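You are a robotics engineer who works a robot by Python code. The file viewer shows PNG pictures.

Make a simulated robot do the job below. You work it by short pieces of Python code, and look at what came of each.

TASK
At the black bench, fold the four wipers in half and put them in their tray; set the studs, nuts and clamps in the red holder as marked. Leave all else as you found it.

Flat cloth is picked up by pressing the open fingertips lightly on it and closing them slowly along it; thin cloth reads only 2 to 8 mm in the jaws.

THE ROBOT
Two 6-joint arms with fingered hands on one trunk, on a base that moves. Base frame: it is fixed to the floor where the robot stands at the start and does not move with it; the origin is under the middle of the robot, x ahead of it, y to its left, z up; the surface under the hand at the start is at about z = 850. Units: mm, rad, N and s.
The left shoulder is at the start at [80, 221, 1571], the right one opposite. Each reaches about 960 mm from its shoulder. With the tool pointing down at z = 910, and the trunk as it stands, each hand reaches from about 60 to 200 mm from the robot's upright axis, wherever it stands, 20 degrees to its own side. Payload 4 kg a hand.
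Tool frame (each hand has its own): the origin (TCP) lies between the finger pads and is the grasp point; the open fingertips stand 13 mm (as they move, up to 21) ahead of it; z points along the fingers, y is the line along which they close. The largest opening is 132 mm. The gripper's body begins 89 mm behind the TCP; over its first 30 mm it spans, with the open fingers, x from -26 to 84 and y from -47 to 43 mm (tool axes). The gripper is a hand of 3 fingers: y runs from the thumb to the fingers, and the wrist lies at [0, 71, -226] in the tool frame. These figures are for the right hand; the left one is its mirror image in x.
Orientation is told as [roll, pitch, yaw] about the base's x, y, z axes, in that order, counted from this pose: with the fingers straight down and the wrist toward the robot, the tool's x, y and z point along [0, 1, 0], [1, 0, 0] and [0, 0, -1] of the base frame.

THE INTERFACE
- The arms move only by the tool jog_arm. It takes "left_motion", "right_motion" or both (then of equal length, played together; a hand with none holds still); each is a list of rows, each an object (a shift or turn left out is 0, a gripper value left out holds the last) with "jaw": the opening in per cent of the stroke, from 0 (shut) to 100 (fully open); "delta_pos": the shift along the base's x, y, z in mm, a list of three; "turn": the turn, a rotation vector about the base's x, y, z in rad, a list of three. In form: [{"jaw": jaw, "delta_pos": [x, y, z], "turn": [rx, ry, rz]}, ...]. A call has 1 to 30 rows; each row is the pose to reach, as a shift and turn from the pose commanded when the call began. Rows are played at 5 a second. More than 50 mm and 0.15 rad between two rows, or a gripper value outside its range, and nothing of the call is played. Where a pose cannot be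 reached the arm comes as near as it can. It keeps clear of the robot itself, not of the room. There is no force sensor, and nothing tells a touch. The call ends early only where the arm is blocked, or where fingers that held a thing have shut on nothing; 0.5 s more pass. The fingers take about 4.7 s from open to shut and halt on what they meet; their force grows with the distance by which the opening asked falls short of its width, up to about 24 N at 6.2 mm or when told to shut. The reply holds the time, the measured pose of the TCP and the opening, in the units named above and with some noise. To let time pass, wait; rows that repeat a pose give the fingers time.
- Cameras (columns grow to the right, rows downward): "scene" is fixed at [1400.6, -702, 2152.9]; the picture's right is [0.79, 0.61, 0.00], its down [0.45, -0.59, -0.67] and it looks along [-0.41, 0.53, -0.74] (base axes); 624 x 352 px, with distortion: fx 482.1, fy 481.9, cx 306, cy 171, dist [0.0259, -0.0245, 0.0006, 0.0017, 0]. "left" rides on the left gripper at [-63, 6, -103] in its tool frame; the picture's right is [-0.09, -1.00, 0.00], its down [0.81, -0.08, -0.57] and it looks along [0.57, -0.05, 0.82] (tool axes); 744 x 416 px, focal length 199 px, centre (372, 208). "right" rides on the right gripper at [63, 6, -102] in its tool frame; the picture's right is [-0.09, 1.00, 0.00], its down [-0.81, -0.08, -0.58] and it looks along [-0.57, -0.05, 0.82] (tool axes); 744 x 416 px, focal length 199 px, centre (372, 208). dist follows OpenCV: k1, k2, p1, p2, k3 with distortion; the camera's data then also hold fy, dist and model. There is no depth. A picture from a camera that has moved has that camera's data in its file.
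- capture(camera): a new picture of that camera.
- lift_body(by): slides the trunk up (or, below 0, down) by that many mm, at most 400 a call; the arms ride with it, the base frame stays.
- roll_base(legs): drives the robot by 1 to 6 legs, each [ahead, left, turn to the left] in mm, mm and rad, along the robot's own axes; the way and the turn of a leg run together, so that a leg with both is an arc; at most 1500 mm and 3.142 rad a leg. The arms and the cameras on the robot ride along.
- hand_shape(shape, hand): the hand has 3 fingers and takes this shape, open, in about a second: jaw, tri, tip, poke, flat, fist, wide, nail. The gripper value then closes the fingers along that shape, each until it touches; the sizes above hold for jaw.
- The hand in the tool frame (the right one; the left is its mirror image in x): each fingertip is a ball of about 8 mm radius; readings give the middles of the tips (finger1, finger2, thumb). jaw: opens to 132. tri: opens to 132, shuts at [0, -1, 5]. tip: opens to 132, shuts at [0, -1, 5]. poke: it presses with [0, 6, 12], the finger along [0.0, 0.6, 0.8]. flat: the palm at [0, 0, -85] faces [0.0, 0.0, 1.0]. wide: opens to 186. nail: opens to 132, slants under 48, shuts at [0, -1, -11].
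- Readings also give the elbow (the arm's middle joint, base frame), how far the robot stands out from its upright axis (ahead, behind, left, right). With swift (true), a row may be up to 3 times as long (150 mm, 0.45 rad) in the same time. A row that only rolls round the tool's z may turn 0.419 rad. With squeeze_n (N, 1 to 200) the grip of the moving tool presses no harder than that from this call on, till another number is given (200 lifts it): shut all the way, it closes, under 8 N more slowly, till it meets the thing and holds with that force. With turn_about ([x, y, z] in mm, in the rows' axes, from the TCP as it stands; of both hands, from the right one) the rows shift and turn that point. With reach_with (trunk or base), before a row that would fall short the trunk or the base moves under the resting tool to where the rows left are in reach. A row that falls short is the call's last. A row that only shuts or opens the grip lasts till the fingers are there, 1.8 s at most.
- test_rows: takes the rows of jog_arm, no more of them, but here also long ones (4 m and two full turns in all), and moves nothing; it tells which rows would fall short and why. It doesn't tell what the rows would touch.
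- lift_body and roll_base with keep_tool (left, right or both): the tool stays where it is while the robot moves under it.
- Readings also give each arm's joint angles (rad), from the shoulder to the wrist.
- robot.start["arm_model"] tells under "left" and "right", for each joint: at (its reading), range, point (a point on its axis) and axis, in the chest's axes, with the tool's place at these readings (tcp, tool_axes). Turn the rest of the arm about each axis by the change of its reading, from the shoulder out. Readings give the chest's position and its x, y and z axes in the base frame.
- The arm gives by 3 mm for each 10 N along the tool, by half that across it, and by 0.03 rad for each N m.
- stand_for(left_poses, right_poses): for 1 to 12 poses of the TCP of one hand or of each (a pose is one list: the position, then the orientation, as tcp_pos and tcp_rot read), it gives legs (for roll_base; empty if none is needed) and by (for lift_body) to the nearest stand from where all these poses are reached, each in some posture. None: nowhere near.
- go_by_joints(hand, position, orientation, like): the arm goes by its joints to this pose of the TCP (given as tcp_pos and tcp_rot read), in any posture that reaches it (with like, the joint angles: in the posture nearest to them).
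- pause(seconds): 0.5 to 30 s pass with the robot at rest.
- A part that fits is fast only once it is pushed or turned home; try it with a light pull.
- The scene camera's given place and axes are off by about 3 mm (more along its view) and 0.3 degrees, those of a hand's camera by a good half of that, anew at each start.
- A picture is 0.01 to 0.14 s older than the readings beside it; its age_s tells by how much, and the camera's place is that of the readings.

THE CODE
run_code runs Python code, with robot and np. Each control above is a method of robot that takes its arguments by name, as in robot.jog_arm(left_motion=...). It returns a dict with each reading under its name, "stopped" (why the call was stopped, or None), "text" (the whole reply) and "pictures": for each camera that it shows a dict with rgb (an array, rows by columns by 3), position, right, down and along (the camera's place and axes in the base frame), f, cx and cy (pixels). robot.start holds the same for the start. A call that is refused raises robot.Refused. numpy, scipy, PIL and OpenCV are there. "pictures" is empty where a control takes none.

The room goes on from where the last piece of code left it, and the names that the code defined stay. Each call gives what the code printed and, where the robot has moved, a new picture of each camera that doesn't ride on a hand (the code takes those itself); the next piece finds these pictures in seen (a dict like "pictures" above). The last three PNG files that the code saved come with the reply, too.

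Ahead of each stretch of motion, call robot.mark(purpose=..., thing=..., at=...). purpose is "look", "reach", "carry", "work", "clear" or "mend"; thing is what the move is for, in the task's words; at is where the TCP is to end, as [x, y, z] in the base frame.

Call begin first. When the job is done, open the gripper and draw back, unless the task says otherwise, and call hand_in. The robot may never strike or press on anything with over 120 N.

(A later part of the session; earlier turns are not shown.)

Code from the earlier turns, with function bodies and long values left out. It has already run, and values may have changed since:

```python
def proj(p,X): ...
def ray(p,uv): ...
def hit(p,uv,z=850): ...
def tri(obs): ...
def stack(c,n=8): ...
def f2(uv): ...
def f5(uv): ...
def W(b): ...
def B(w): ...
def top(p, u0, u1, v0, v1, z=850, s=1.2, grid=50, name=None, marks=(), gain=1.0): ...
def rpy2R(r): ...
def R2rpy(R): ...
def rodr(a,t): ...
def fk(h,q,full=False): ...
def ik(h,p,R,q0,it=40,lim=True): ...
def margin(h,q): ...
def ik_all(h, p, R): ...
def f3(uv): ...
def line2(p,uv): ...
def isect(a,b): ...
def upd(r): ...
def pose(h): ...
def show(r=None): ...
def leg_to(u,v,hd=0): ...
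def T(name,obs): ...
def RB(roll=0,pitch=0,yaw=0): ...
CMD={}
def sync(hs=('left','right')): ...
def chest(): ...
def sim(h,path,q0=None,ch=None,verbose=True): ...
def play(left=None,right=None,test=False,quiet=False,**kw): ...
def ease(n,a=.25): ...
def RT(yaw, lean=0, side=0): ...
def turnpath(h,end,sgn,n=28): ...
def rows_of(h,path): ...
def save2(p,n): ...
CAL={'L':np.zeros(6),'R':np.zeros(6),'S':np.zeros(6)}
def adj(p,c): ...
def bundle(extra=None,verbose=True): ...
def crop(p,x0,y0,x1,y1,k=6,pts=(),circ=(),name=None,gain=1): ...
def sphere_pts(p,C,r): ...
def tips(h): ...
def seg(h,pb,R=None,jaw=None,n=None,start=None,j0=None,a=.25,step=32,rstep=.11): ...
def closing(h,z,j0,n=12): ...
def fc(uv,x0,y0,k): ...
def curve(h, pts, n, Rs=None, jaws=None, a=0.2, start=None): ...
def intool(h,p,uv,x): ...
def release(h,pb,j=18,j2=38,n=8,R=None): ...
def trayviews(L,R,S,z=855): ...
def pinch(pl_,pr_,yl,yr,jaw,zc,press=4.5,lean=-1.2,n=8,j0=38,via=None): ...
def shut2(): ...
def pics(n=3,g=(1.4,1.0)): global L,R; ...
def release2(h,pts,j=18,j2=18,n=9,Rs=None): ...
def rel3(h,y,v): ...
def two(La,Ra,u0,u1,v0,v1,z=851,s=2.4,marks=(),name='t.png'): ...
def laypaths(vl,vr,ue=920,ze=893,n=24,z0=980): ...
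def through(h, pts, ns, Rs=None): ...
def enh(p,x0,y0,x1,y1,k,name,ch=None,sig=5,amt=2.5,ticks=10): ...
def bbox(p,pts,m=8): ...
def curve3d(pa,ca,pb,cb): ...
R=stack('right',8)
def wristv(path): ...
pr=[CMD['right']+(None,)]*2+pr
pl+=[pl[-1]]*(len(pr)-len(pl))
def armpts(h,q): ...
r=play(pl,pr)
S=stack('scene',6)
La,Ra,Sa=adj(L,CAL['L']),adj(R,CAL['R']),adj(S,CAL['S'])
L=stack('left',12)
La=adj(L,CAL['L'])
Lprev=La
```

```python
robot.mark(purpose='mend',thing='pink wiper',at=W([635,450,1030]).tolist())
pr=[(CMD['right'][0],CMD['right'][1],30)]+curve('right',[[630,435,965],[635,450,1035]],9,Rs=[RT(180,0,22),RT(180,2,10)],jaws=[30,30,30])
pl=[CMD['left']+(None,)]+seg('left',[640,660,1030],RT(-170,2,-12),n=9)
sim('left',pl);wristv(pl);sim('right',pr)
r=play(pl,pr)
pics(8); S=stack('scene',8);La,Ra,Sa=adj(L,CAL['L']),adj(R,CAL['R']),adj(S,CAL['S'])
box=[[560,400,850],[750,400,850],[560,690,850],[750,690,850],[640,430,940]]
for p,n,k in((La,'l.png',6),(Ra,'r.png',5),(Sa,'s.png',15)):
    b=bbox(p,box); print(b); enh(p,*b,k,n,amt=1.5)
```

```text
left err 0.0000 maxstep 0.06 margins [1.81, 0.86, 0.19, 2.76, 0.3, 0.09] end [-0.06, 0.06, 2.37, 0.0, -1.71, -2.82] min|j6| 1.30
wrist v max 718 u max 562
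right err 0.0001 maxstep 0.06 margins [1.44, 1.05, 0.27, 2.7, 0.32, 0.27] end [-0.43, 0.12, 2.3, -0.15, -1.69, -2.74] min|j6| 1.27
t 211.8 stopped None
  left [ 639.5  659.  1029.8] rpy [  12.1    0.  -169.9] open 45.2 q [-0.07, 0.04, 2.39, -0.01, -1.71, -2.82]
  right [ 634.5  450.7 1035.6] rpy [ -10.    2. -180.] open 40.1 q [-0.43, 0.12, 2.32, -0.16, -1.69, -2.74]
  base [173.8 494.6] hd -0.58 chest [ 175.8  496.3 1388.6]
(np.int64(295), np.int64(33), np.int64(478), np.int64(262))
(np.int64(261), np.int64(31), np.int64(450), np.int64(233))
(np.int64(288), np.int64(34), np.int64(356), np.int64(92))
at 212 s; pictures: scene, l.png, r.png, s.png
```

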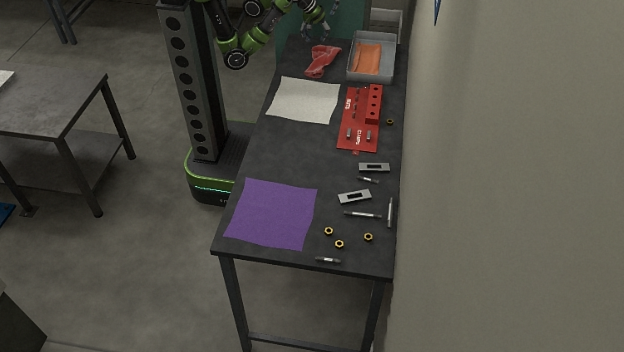

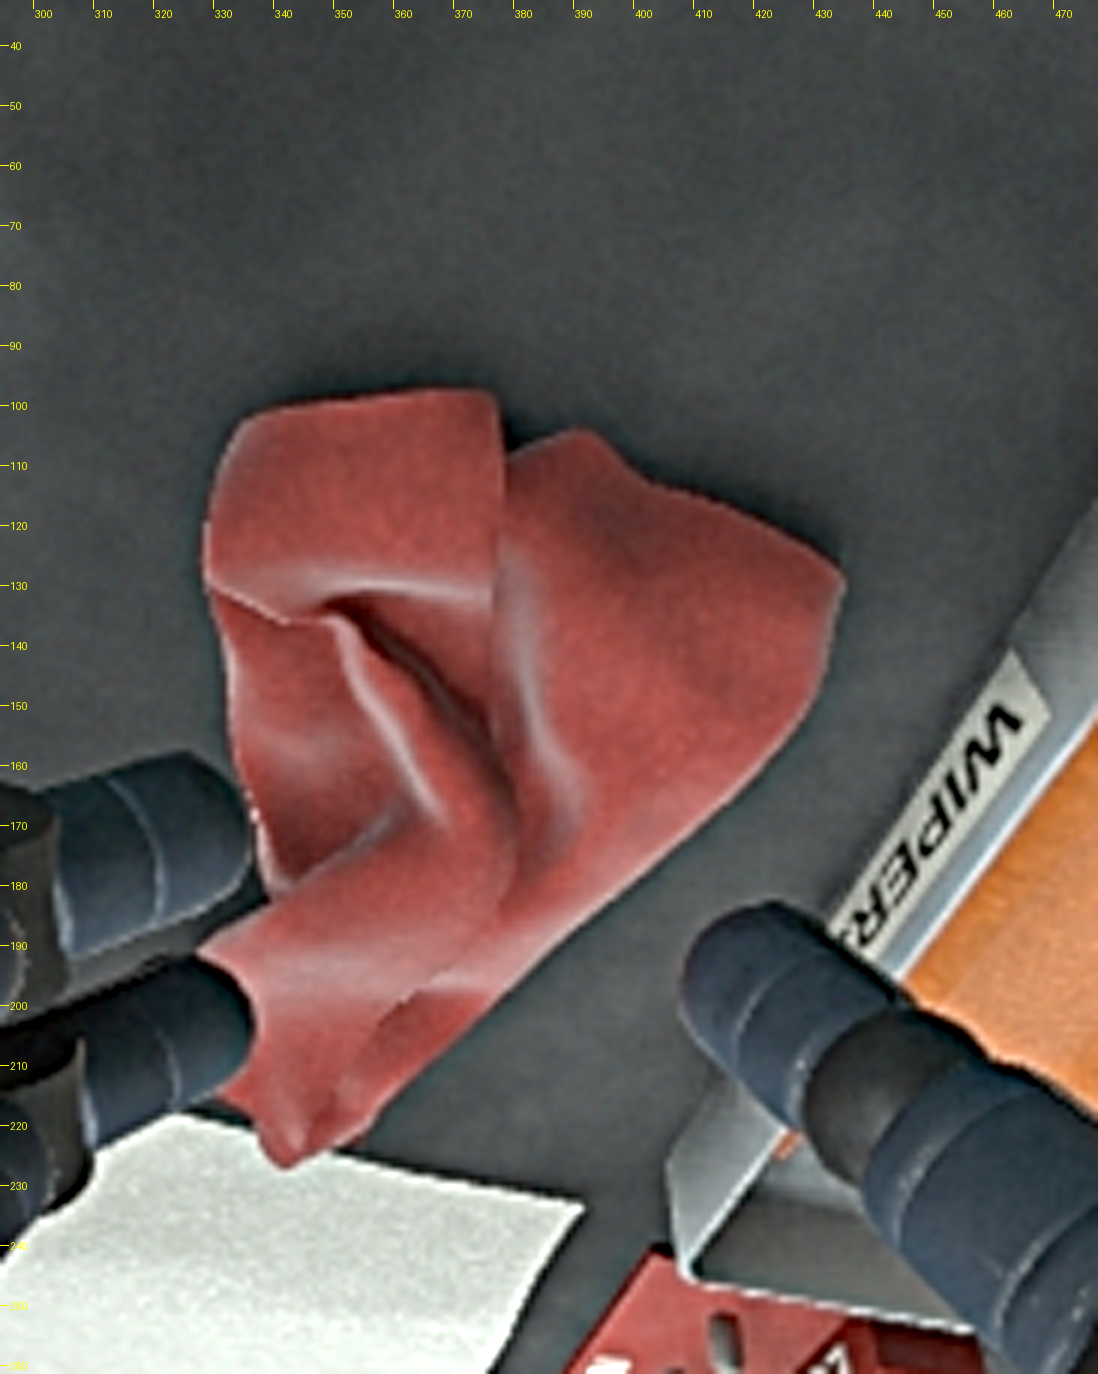

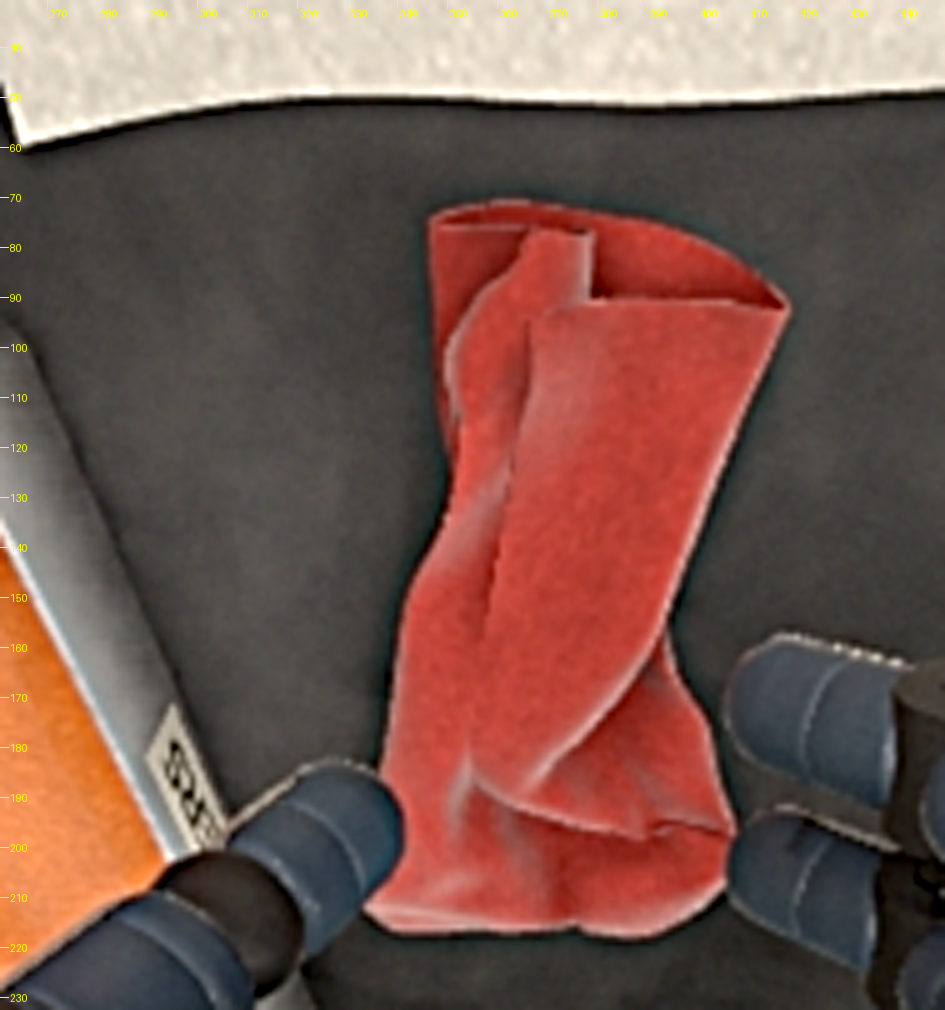

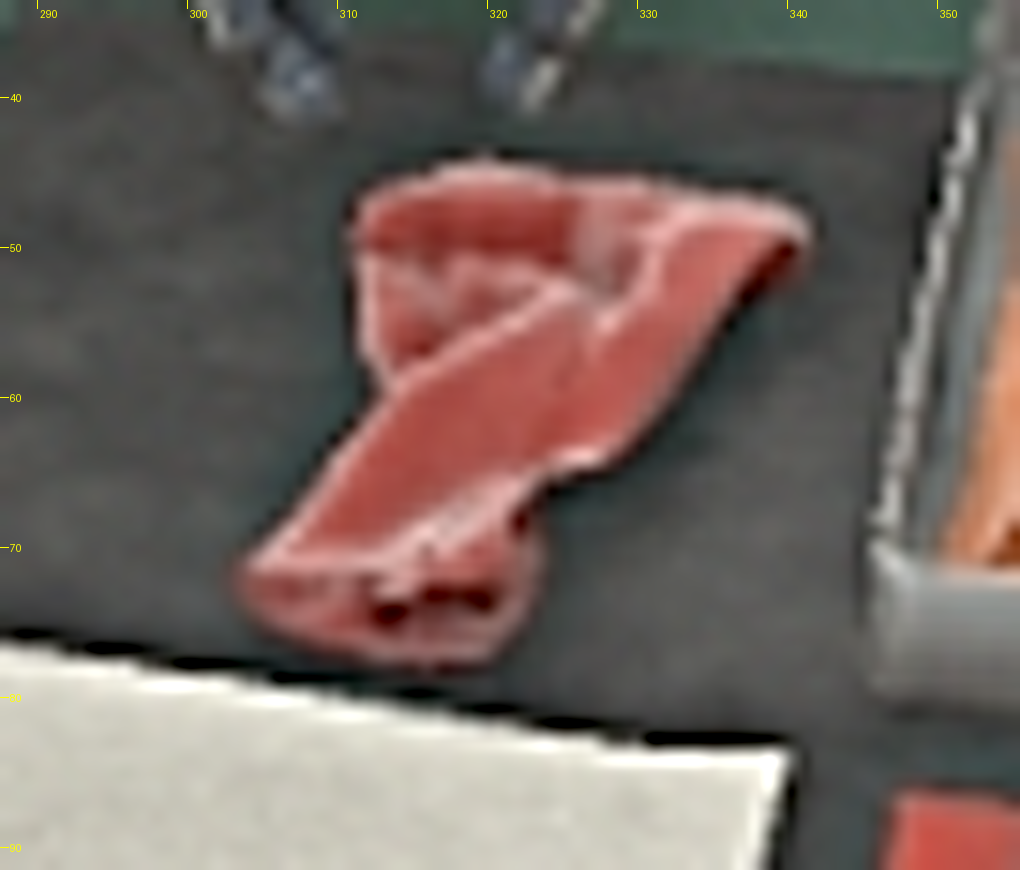

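```python
T('c2',[(La,(376.3,98)),(Lprev,(401.5,222.3))])
T('c2 inner',[(La,(376.5,133)),(Lprev,(402,250))])
T('c2 left',[(La,(334,102.5)),(Lprev,(352.5,226))])
T('E',[(La,(328.5,130)),(Lprev,(345,251)),(Ra,(405,197))])
T('low peak',[(La,(392,104.5)),(Lprev,(418,225.5))])
T('B',[(La,(435,128.5)),(Lprev,(458,257))])
T('C1',[(Ra,(365,93.5)),(La,(344,222))])
T('C1 S',[(Ra,(365,93.5)),(Sa,(316,70.5))])
T('C3',[(Ra,(376.5,77)),(La,(341.5,227))])
T('fold',[(Ra,(416,92)),(Sa,(303.5,72))])
T('fold2',[(Ra,(344.5,74)),(Sa,(321,77))])
top(La,520,780,410,720,z=862,s=3.4,name='l.png',gain=1.5);top(Ra,520,780,410,720,z=870,s=3.4,name='r.png',gain=1.1)
enh(Ra,335,62,425,150,12,'s.png',amt=2)
```

```text
c2 [641.3 658.  854.1] [[0.1, -0.1], [-0.2, 0.1]]
c2 inner [654.9 620.6 861.1] [[1.8, -0.9], [-2.0, 0.9]]
c2 left [591.9 638.8 855.1] [[-0.4, 0.1], [0.4, -0.2]]
E [592.3 607.2 864.8] [[1.2, 0.3], [0.7, 0.0], [1.4, -0.1]]
low peak [663.1 655.4 850.3] [[0.5, -0.3], [-0.6, 0.3]]
B [715.9 648.2 876. ] [[-3.2, 1.6], [3.7, -1.1]]
C1 [642.8 436.7 876. ] [[1.4, -0.2], [0.8, 0.2]]
C1 S [642.4 434.6 882.3] [[1.3, -0.6], [0.3, -0.1]]
C3 [634.5 422.  877.6] [[-4.0, 0.6], [-2.2, -0.4]]
fold [584.3 444.9 859.1] [[0.6, -0.1], [0.2, 0.0]]
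fold2 [665.9 418.9 862.1] [[0.1, -0.1], [0.0, -0.0]]
at 212 s; pictures: l.png, r.png, s.png
```

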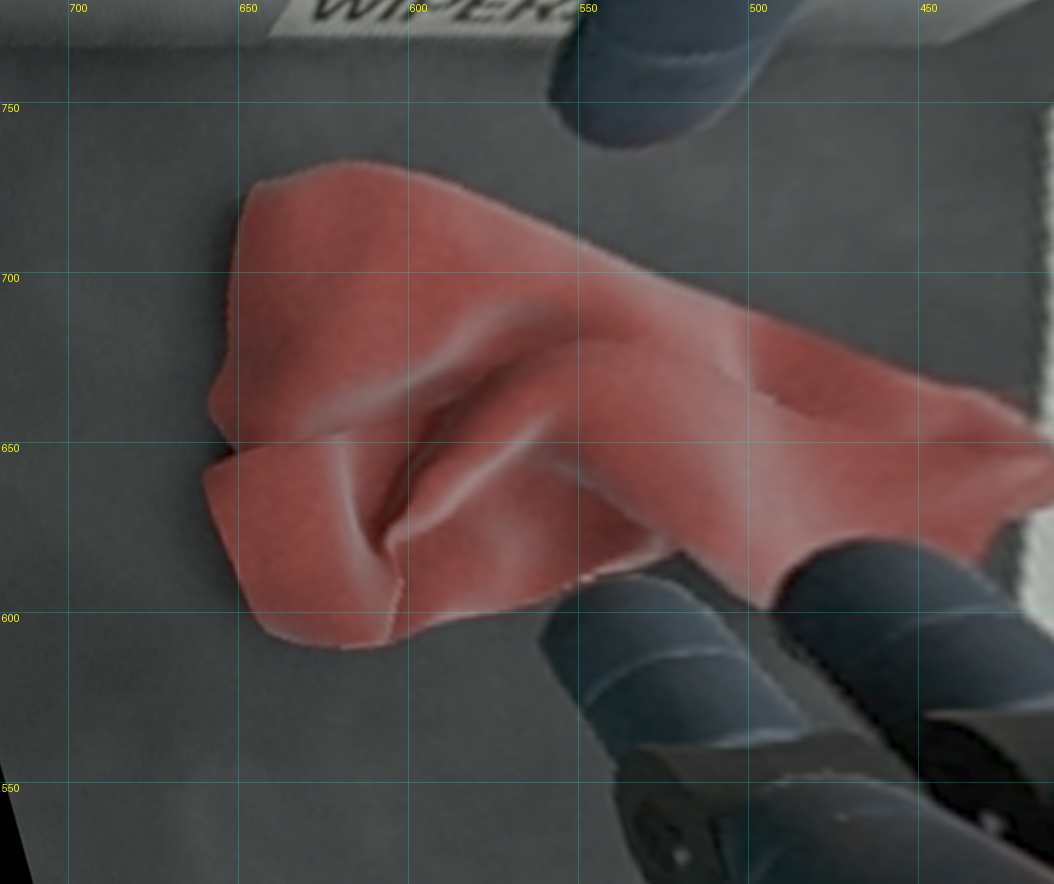

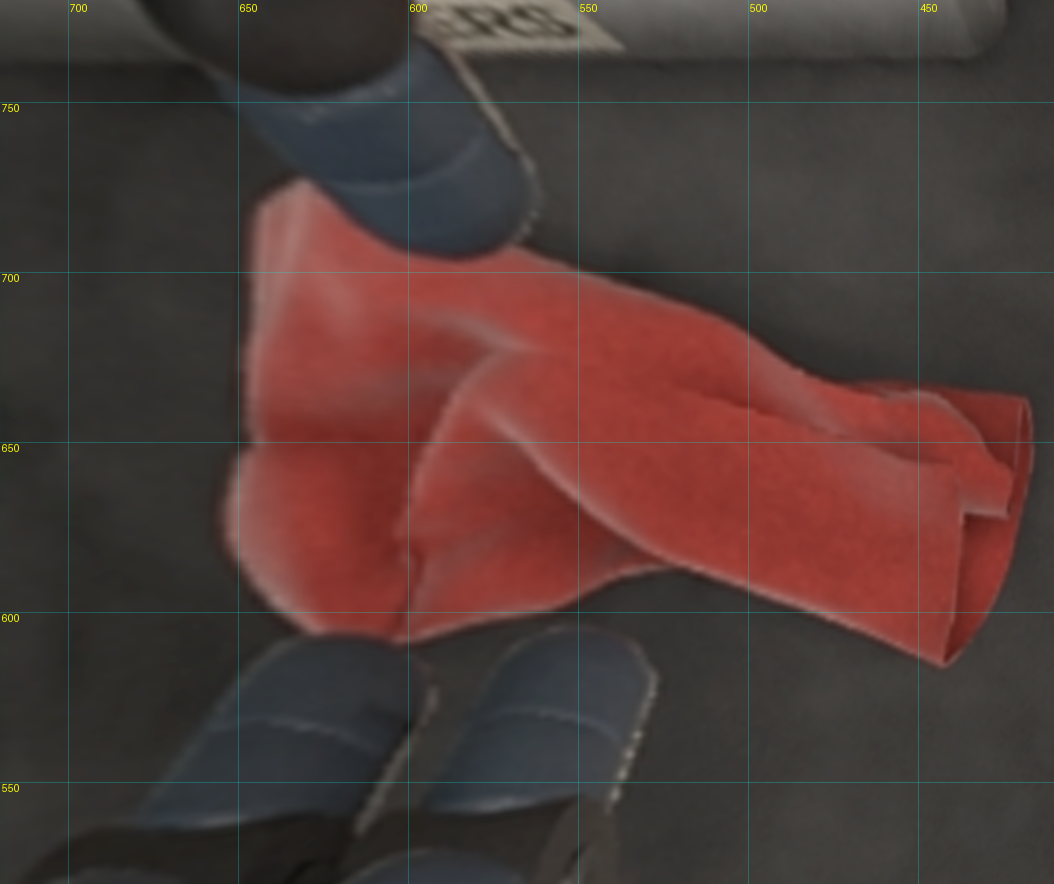

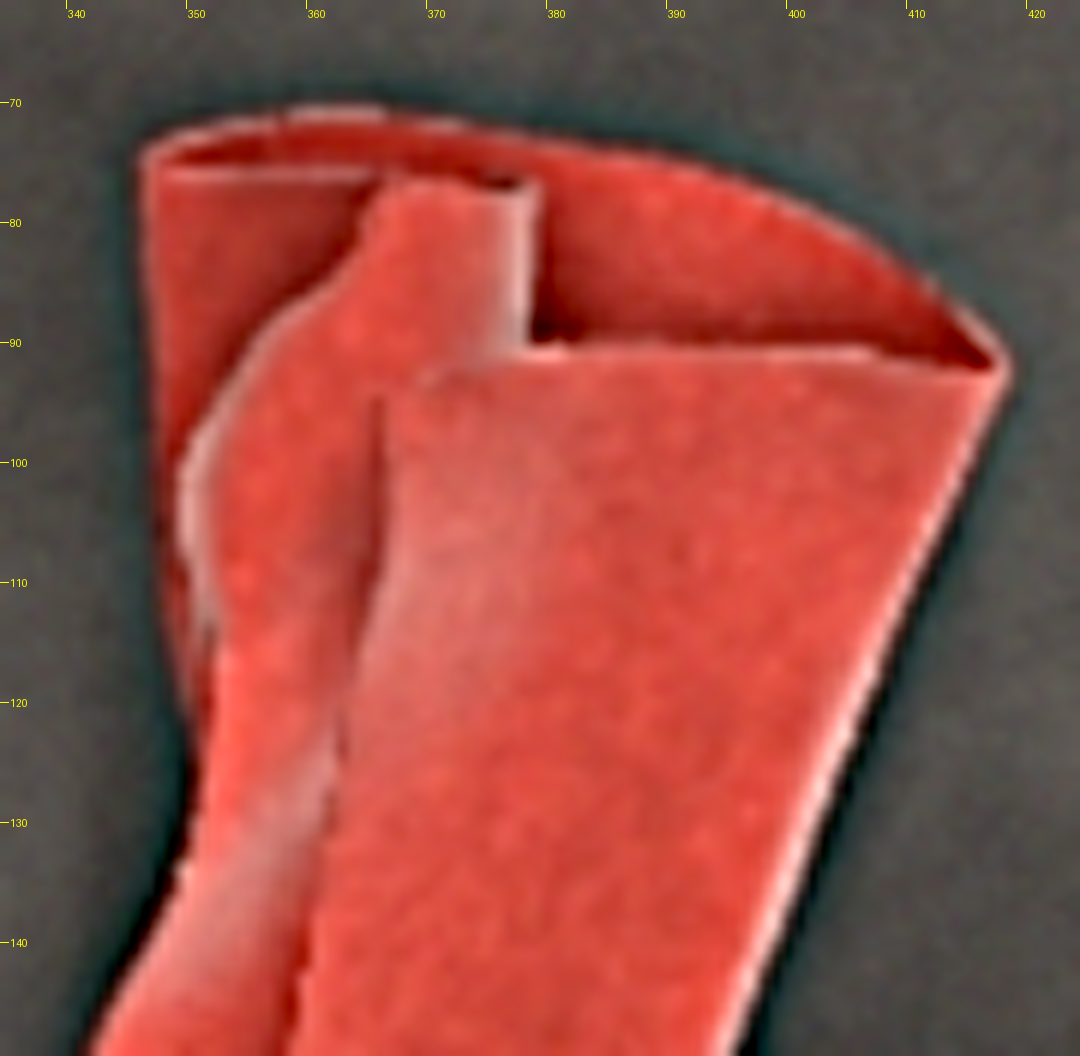

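```python
robot.mark(purpose='mend',thing='pink wiper',at=W([619,462,873]).tolist())
Rs_=RT(90,0,48)
pr=curve('right',[[625,415,960],[619,412,900],[619,428,885.5]],19,Rs=[RT(122,0,33),Rs_,Rs_],jaws=[30,23,23,23])
sim('right',pr)
r=play(None,pr); Rprev=Ra
R=stack('right',8);Ra=adj(R,CAL['R']); enh(Ra,300,60,460,260,6,'r.png',amt=1)
```

```text
right err 0.0001 maxstep 0.11 margins [1.45, 1.15, 0.27, 2.69, 0.08, 0.3] end [-0.1, -0.01, 1.91, 0.15, -1.89, -1.43] min|j6| 1.69
t 215.9 stopped None
  left [ 639.6  659.  1029.7] rpy [  12.1    0.  -169.9] open 45.2 q [-0.07, 0.04, 2.39, -0.0, -1.71, -2.82]
  right [617.8 428.4 885.9] rpy [  0.  -48.1  90.2] open 30.9 q [-0.1, -0.02, 1.92, 0.15, -1.89, -1.44]
  base [173.8 494.6] hd -0.58 chest [ 175.7  496.  1388.6]
at 216 s; pictures: scene, r.png
```

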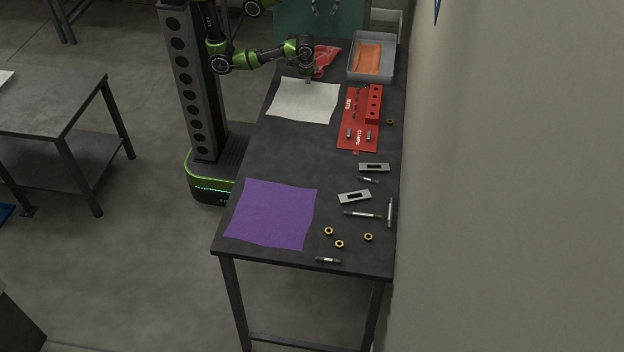

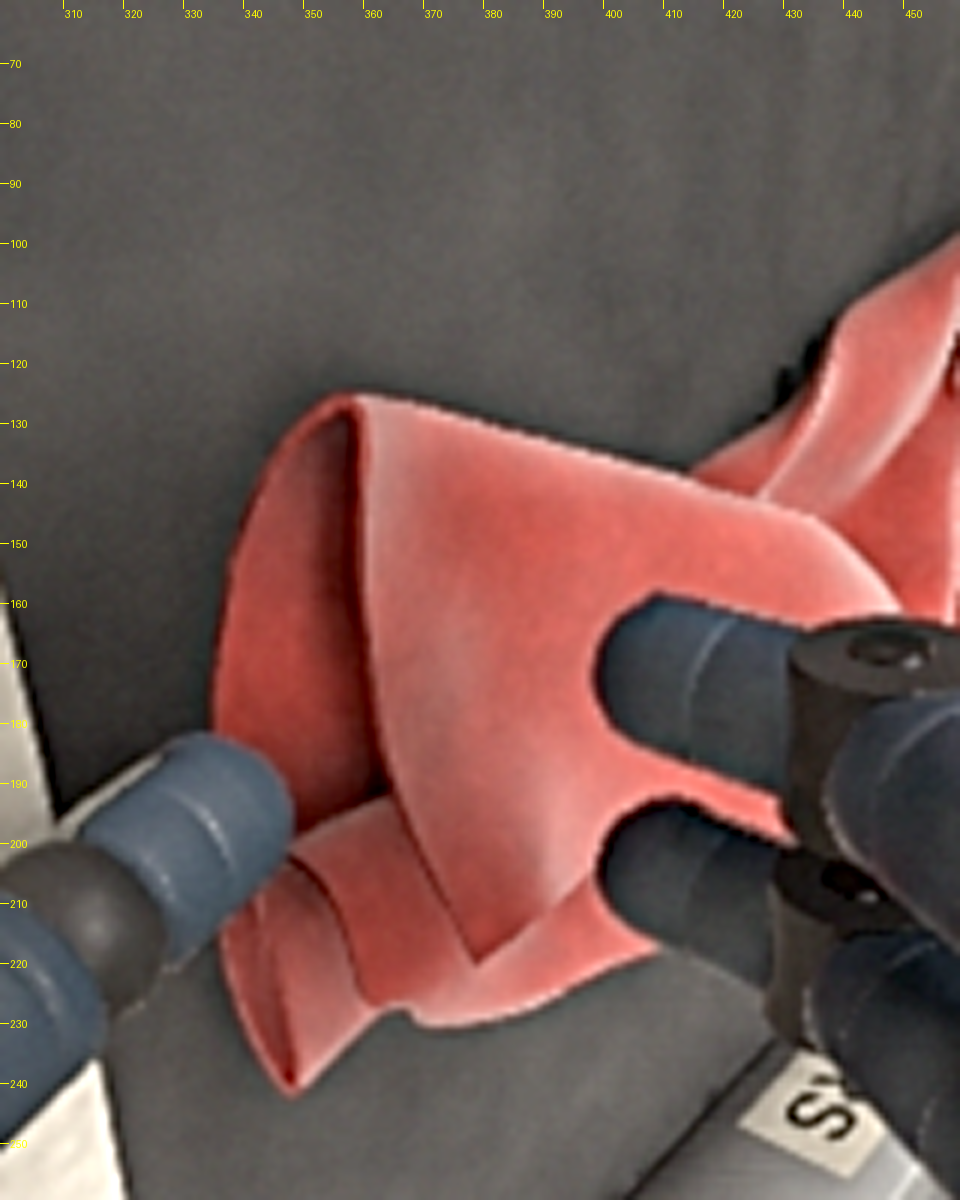

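```python
T('C1',[(Ra,(379,220)),(Rprev,(366,94))]);T('fold',[(Ra,(358,125.5)),(Rprev,(418.5,92))]);T('C3',[(Ra,(347.5,201)),(Rprev,(379,77))]);T('C3tip',[(Ra,(361,226.5)),(Rprev,(366,77))])
_=curve3d(Ra,[(370,203),(364,188),(361,170),(359.5,150)],Rprev,[(366,94),(378,90.7),(390,90.5),(405,91),(417,92.5)])
_=curve3d(Ra,[(335,180),(337,158),(343,139)],Rprev,[(360,71),(380,73),(395,76),(405,81),(417,90)])
print([B(x) for x in tips('right')])
```

```text
C1 [642.8 436.2 881.4] [[-0.3, 0.4], [0.2, 0.3]]
fold [582.3 444.4 863.1] [[-0.4, 0.7], [0.3, 0.2]]
C3 [627.5 425.4 863.3] [[-0.4, 0.6], [0.3, 0.4]]
C3tip [640.9 421.4 877.8] [[-0.7, 0.9], [0.5, 0.7]]
(370, 203) [629.6 435.3 875.5] 0.0
(364, 188) [621.1 437.8 868.7] 0.0
(361, 170) [609.1 439.7 865.9] 0.1
(359.5, 150) [596.2 441.7 864.8] 0.2
(335, 180) [614.3 426.5 852.8] 0.0
(337, 158) [600.9 432.4 851.8] 0.4
(343, 139) [590.  439.5 852.8] 0.0
[array([606.1, 448.8, 899.5]), array([630.5, 448. , 900. ]), array([618.2, 414.8, 864. ])]
at 216 s; pictures: none, as the robot has not moved
```

```python
pr=[(W(p),Rs_,23) for p in ([620.5,436,883.8],[620.5,448,883.8],[620,460,884],[617,471,884.5])]
pr+=[(W([615.5,472-6*s,885]),Rs_,0) for s in (0,0.2,0.4,0.6,0.8,1,1)]
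r=play(None,pr,squeeze_n=12); print(r['right_fingertips'])
R=stack('right',3);Ra=adj(R,CAL['R']); enh(Ra,300,60,460,260,5,'r.png',amt=1)
```

```text
t 218.7 stopped None
  left [ 639.6  659.  1029.7] rpy [  12.1    0.  -169.9] open 45.2 q [-0.07, 0.04, 2.39, -0.0, -1.71, -2.82]
  right [615.2 466.2 885.4] rpy [  0.  -48.1  90.2] open 0.0 q [-0.2, -0.01, 1.92, 0.14, -1.87, -1.34]
  base [173.8 494.6] hd -0.58 chest [ 175.6  496.  1388.6]
[[12.5, 4.0, 5.4], [-11.8, 1.9, 4.9], [-0.3, -8.4, 5.6]]
at 220 s; pictures: scene, r.png
```

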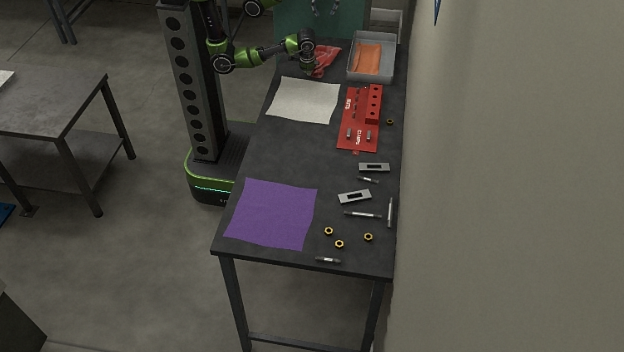

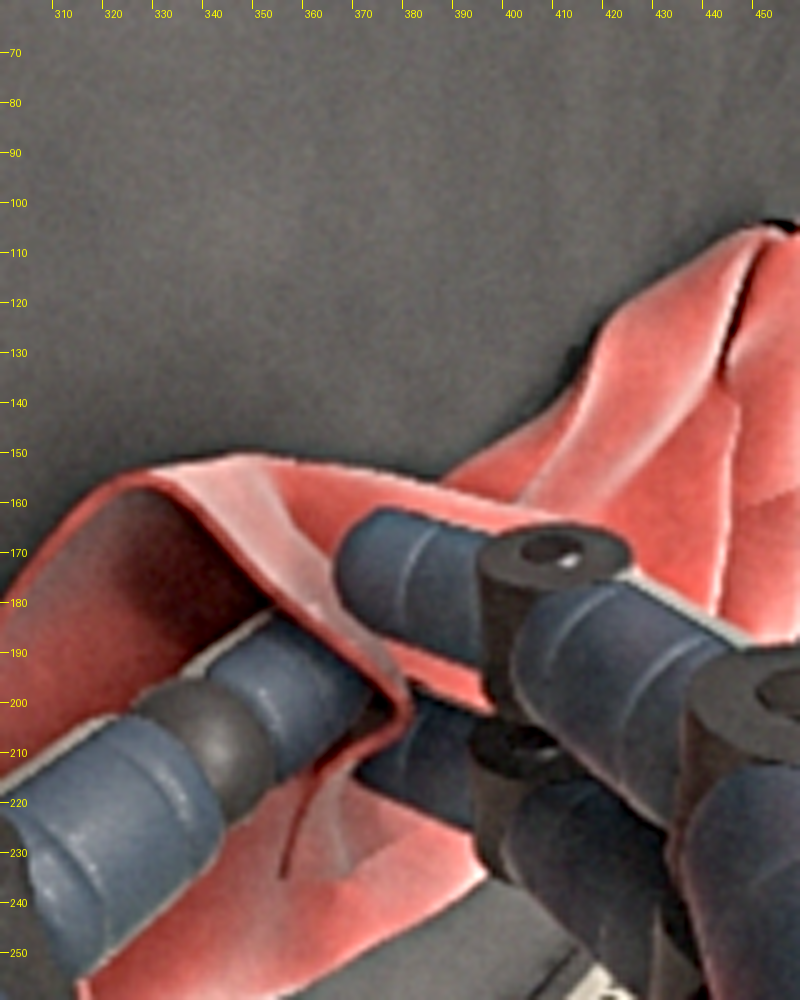

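```python
robot.mark(purpose='mend',thing='pink wiper',at=W([610,470,1000]).tolist())
pr=curve('right',[[610,466,925],[610,470,1000]],14,Rs=[RT(125,0,48),RT(178,0,48)])
sim('right',pr)
r=play(None,pr); print(r['right_fingertips'])
pics(4); S=stack('scene',6); La,Ra,Sa=adj(L,CAL['L']),adj(R,CAL['R']),adj(S,CAL['S']); enh(La,290,70,450,280,5,'s.png',amt=1.5)
```

```text
right err 0.0000 maxstep 0.11 margins [1.66, 0.99, 0.31, 2.32, 0.16, 0.38] end [-0.11, -0.16, 2.26, 0.54, -1.23, -2.63] min|j6| 1.23
t 223.2 stopped None
  left [ 639.6  659.  1029.7] rpy [  12.1    0.  -169.9] open 45.2 q [-0.07, 0.04, 2.39, -0.0, -1.71, -2.82]
  right [ 609.8  470.  1000.4] rpy [-48.   -1.5 178.7] open 0.0 q [-0.11, -0.17, 2.27, 0.54, -1.23, -2.63]
  base [173.8 494.6] hd -0.58 chest [ 175.3  496.  1388.6]
[[12.6, 4.0, 6.9], [-11.8, 1.9, 4.9], [-0.3, -8.4, 5.6]]
at 224 s; pictures: scene, l.png, r.png, s.png
```

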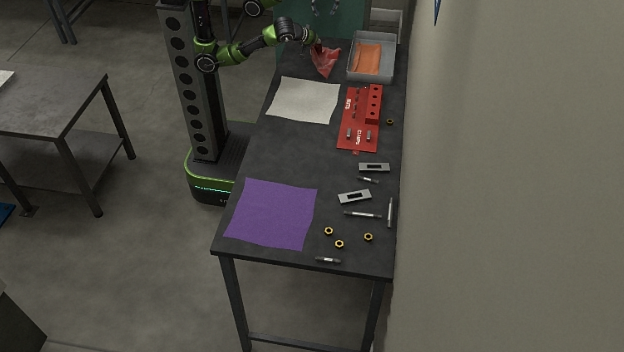

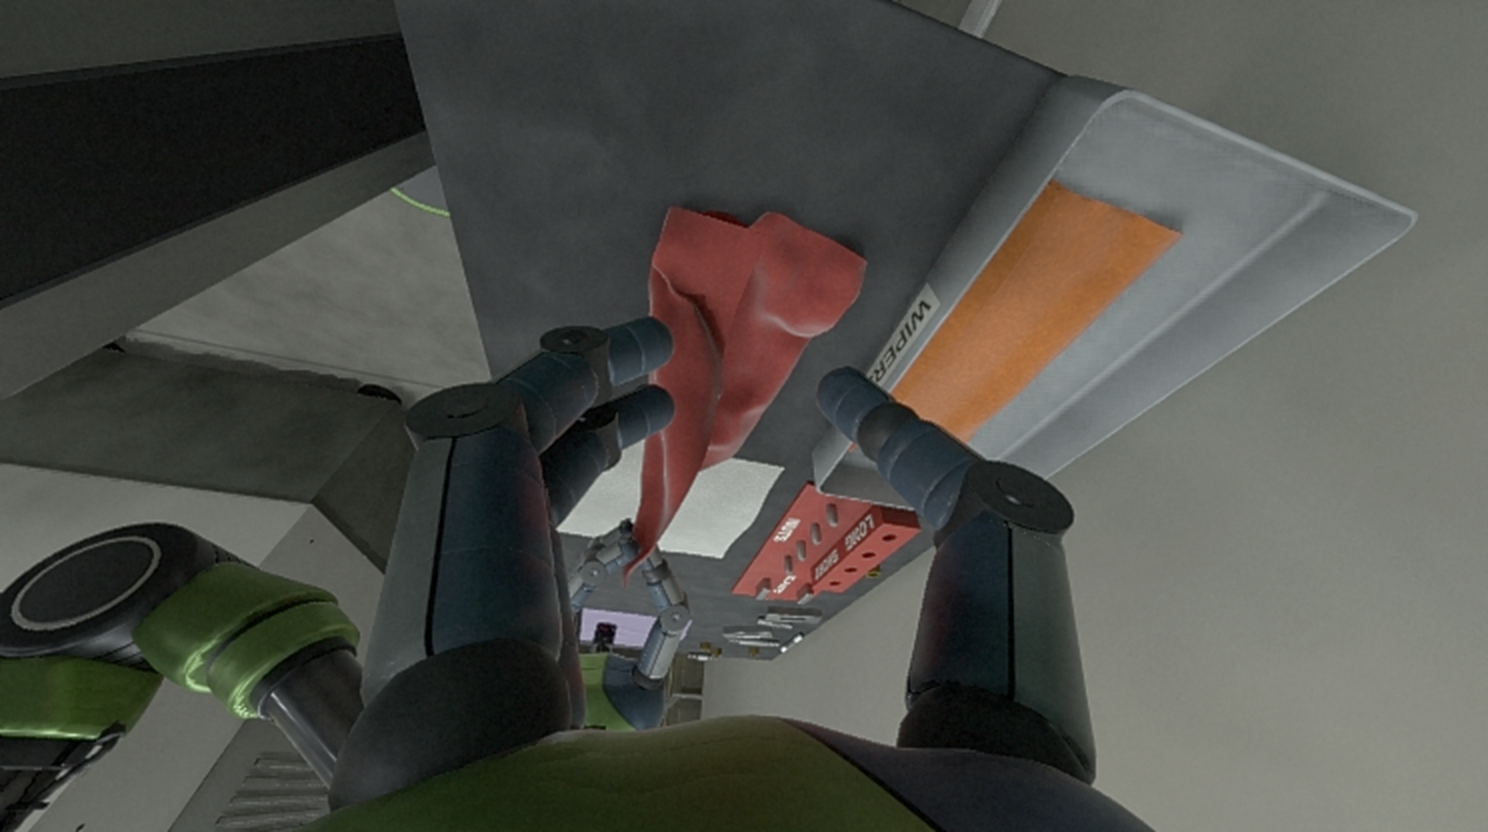

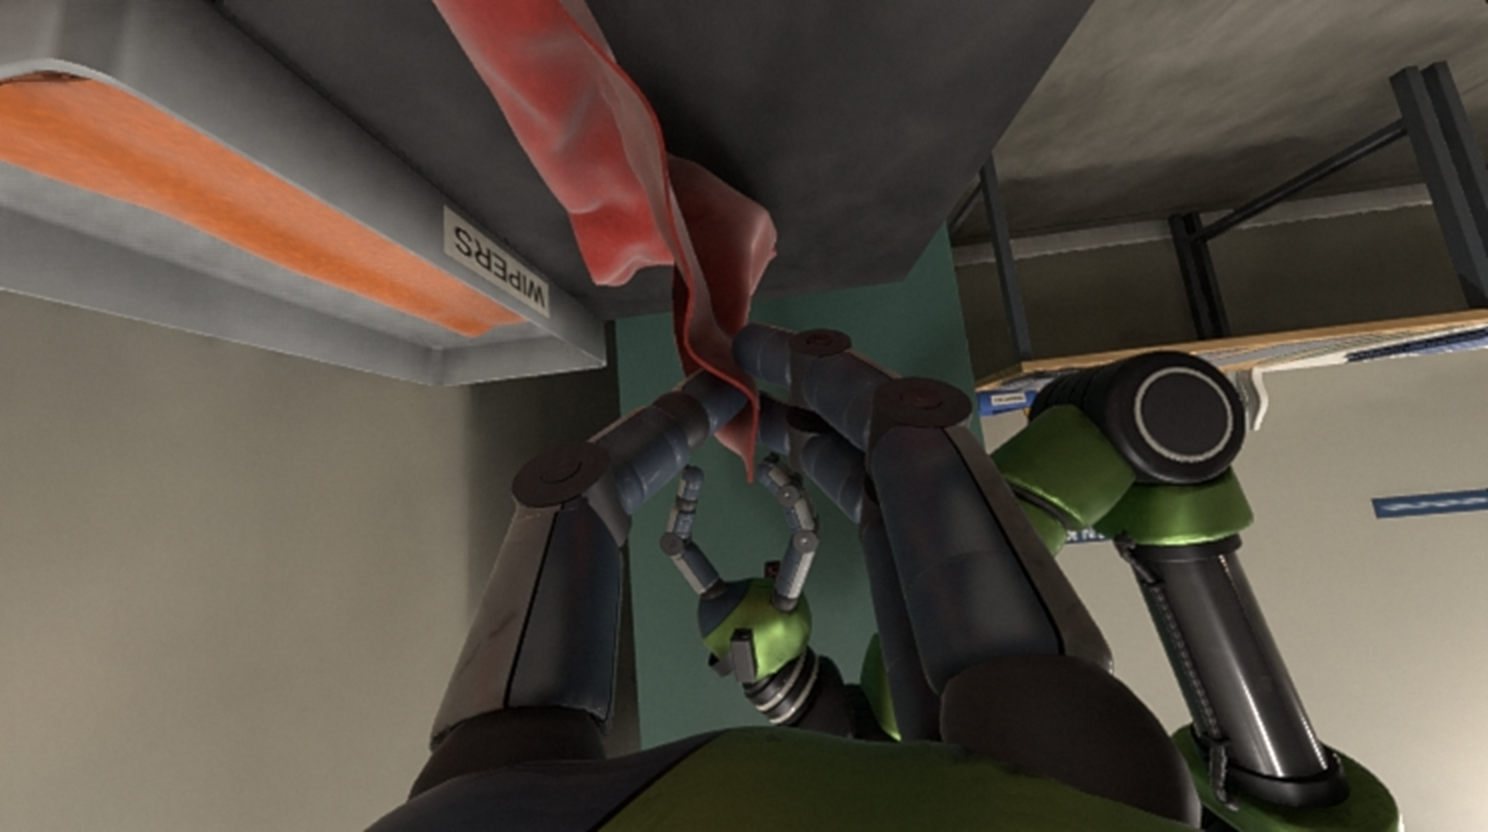

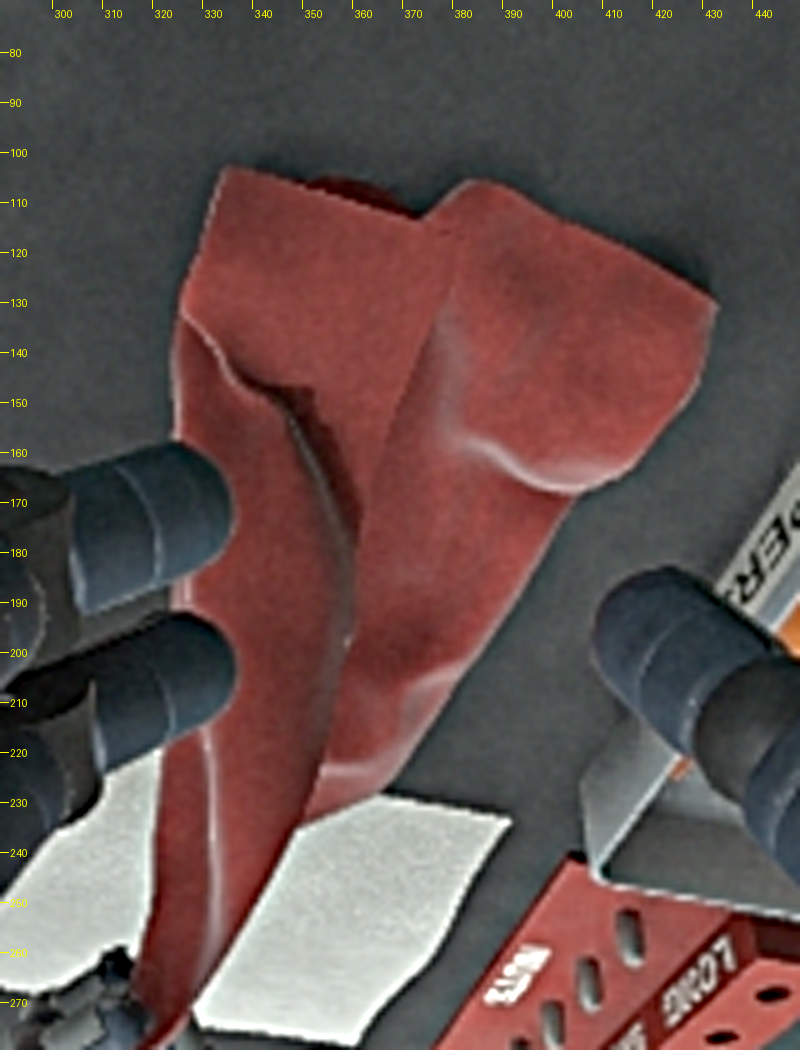

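```python
robot.mark(purpose='mend',thing='pink wiper',at=W([640,490,1165]).tolist())
pr=seg('right',[640,495,1165],RT(178,5,48),n=11)
pl=seg('left',[635,665,985],RT(-170,2,-22),n=11)
sim('right',pr);sim('left',pl);wristv(pl)
r=play(pl,pr); print(r['right_fingertips'])
pics(3); S=stack('scene',6); La,Ra,Sa=adj(L,CAL['L']),adj(R,CAL['R']),adj(S,CAL['S']); enh(Sa,280,0,365,80,12,'s.png',amt=1)
```

```text
right err 0.0000 maxstep 0.05 margins [1.67, 1.0, 0.12, 2.33, 0.39, 0.39] end [-0.2, 0.2, 2.44, 0.4, -1.61, -2.35] min|j6| 1.24
left err 0.0001 maxstep 0.02 margins [1.79, 1.09, 0.2, 2.63, 0.31, 0.18] end [0.08, -0.06, 2.3, 0.23, -1.52, -2.82] min|j6| 1.52
wrist v max 738 u max 562
t 226.1 stopped None
  left [634.8 664.5 985.2] rpy [  21.7   -1.8 -170.1] open 45.2 q [0.07, -0.07, 2.32, 0.22, -1.52, -2.82]
  right [ 639.4  495.9 1164.9] rpy [-48.2   2.6 176.7] open 0.0 q [-0.2, 0.2, 2.46, 0.4, -1.63, -2.34]
  base [173.8 494.6] hd -0.58 chest [ 175.7  496.2 1388.6]
[[12.6, 4.0, 6.9], [-11.8, 1.9, 4.9], [-0.3, -8.4, 5.6]]
at 228 s; pictures: scene, l.png, r.png, s.png
```

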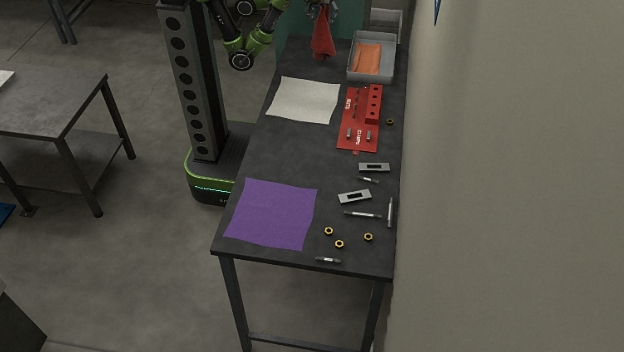

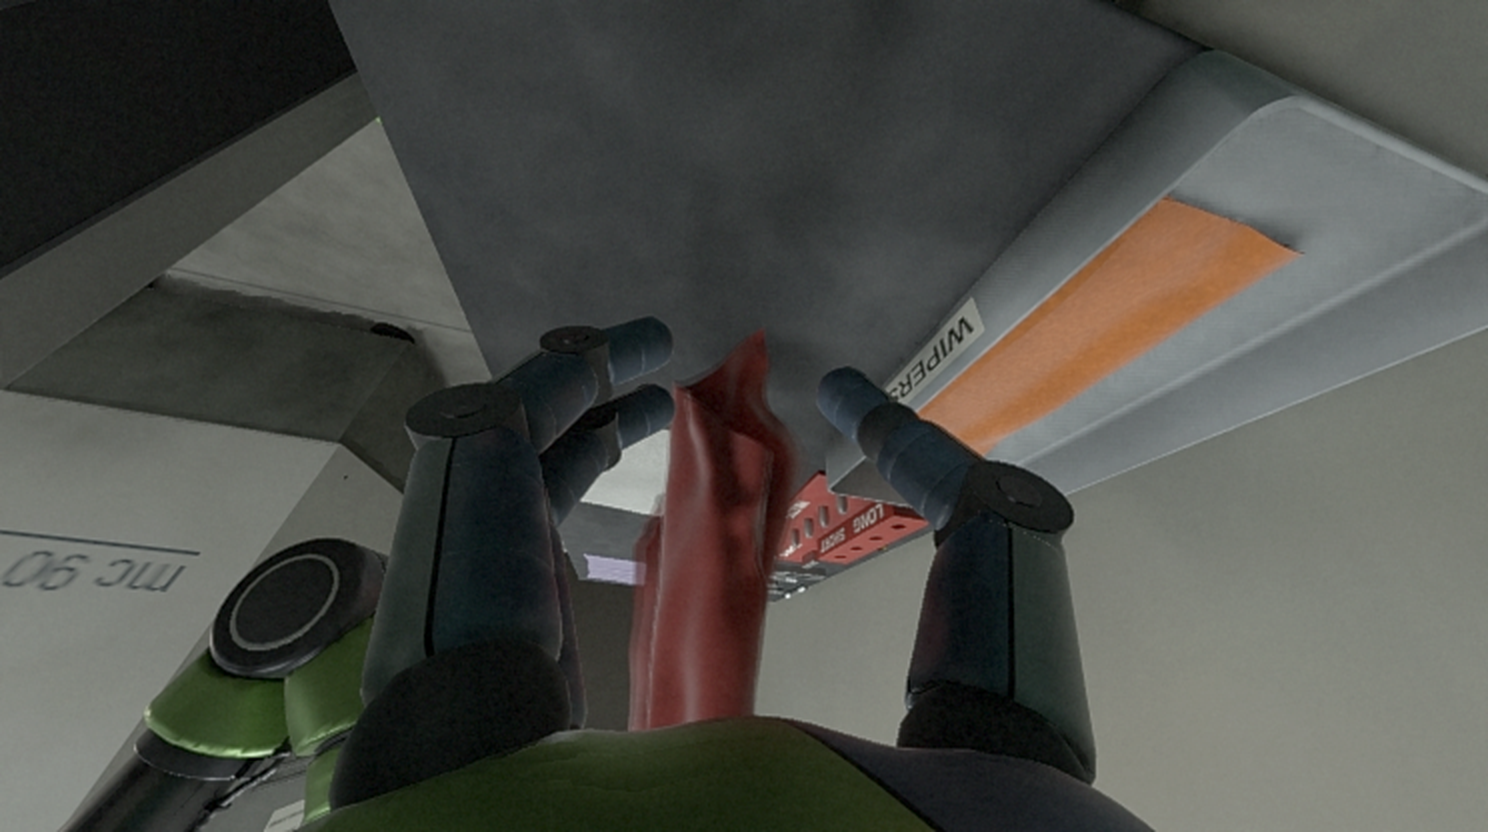

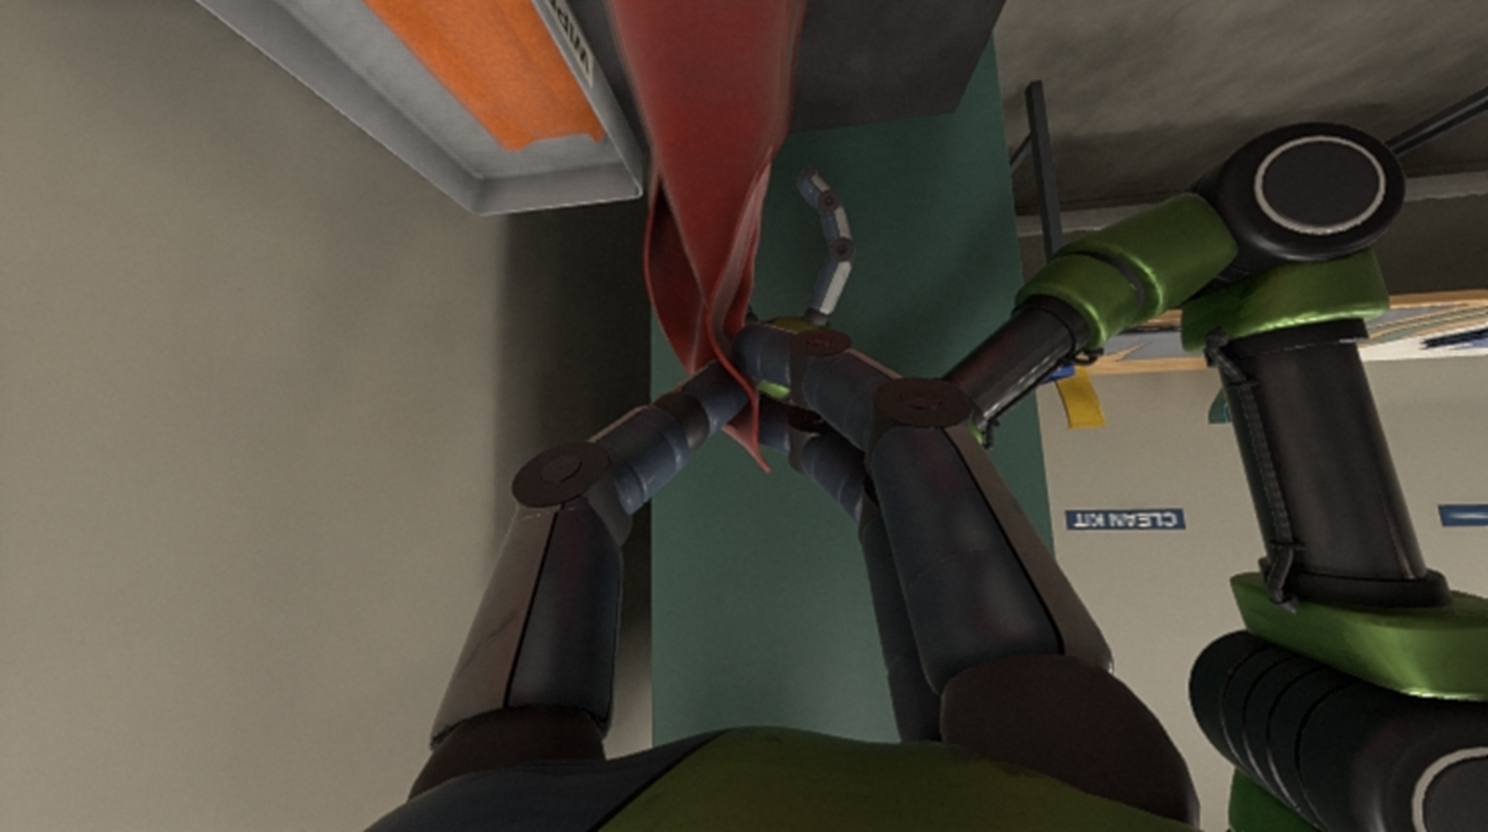

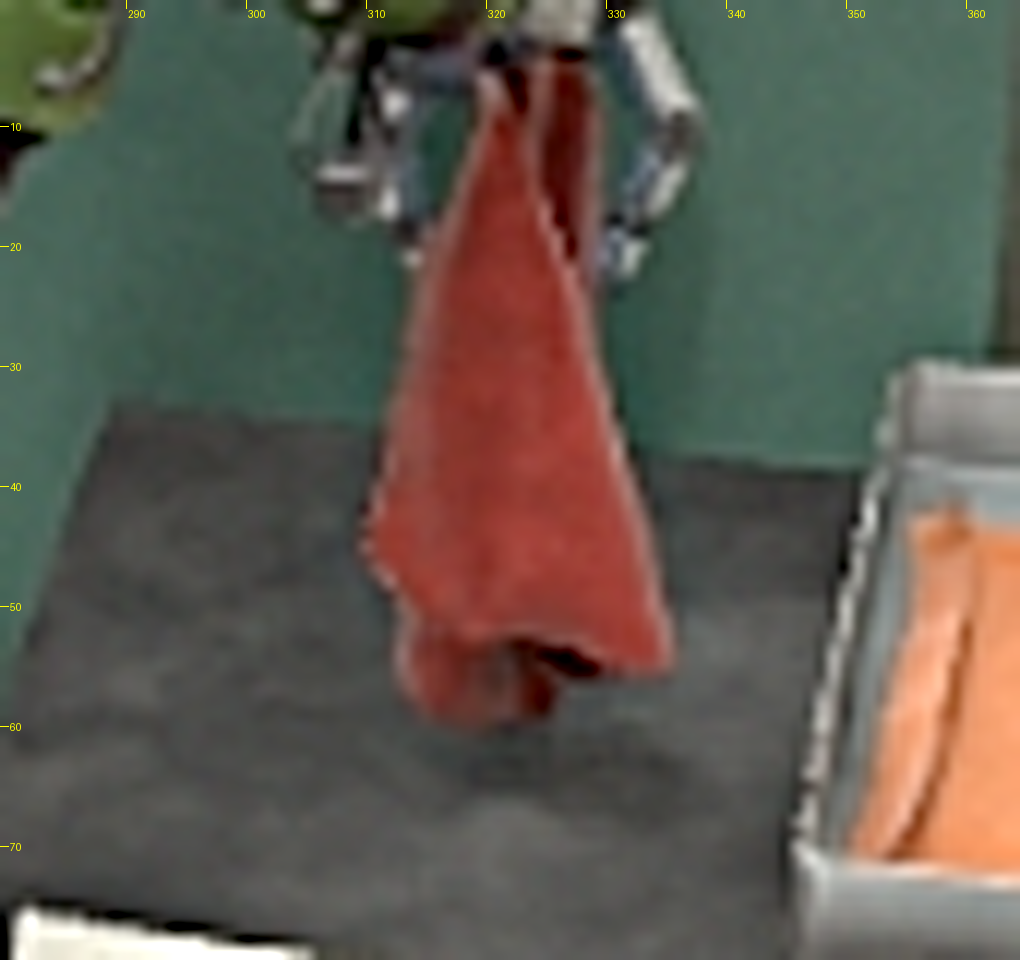

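```python
L=stack('left',8); La=adj(L,CAL['L']); enh(La,300,150,420,365,6,'l.png',amt=2)
S=stack('scene',8); Sa=adj(S,CAL['S']); enh(Sa,295,0,350,70,14,'s.png',amt=1)
```

```text
at 228 s; pictures: l.png, s.png
```

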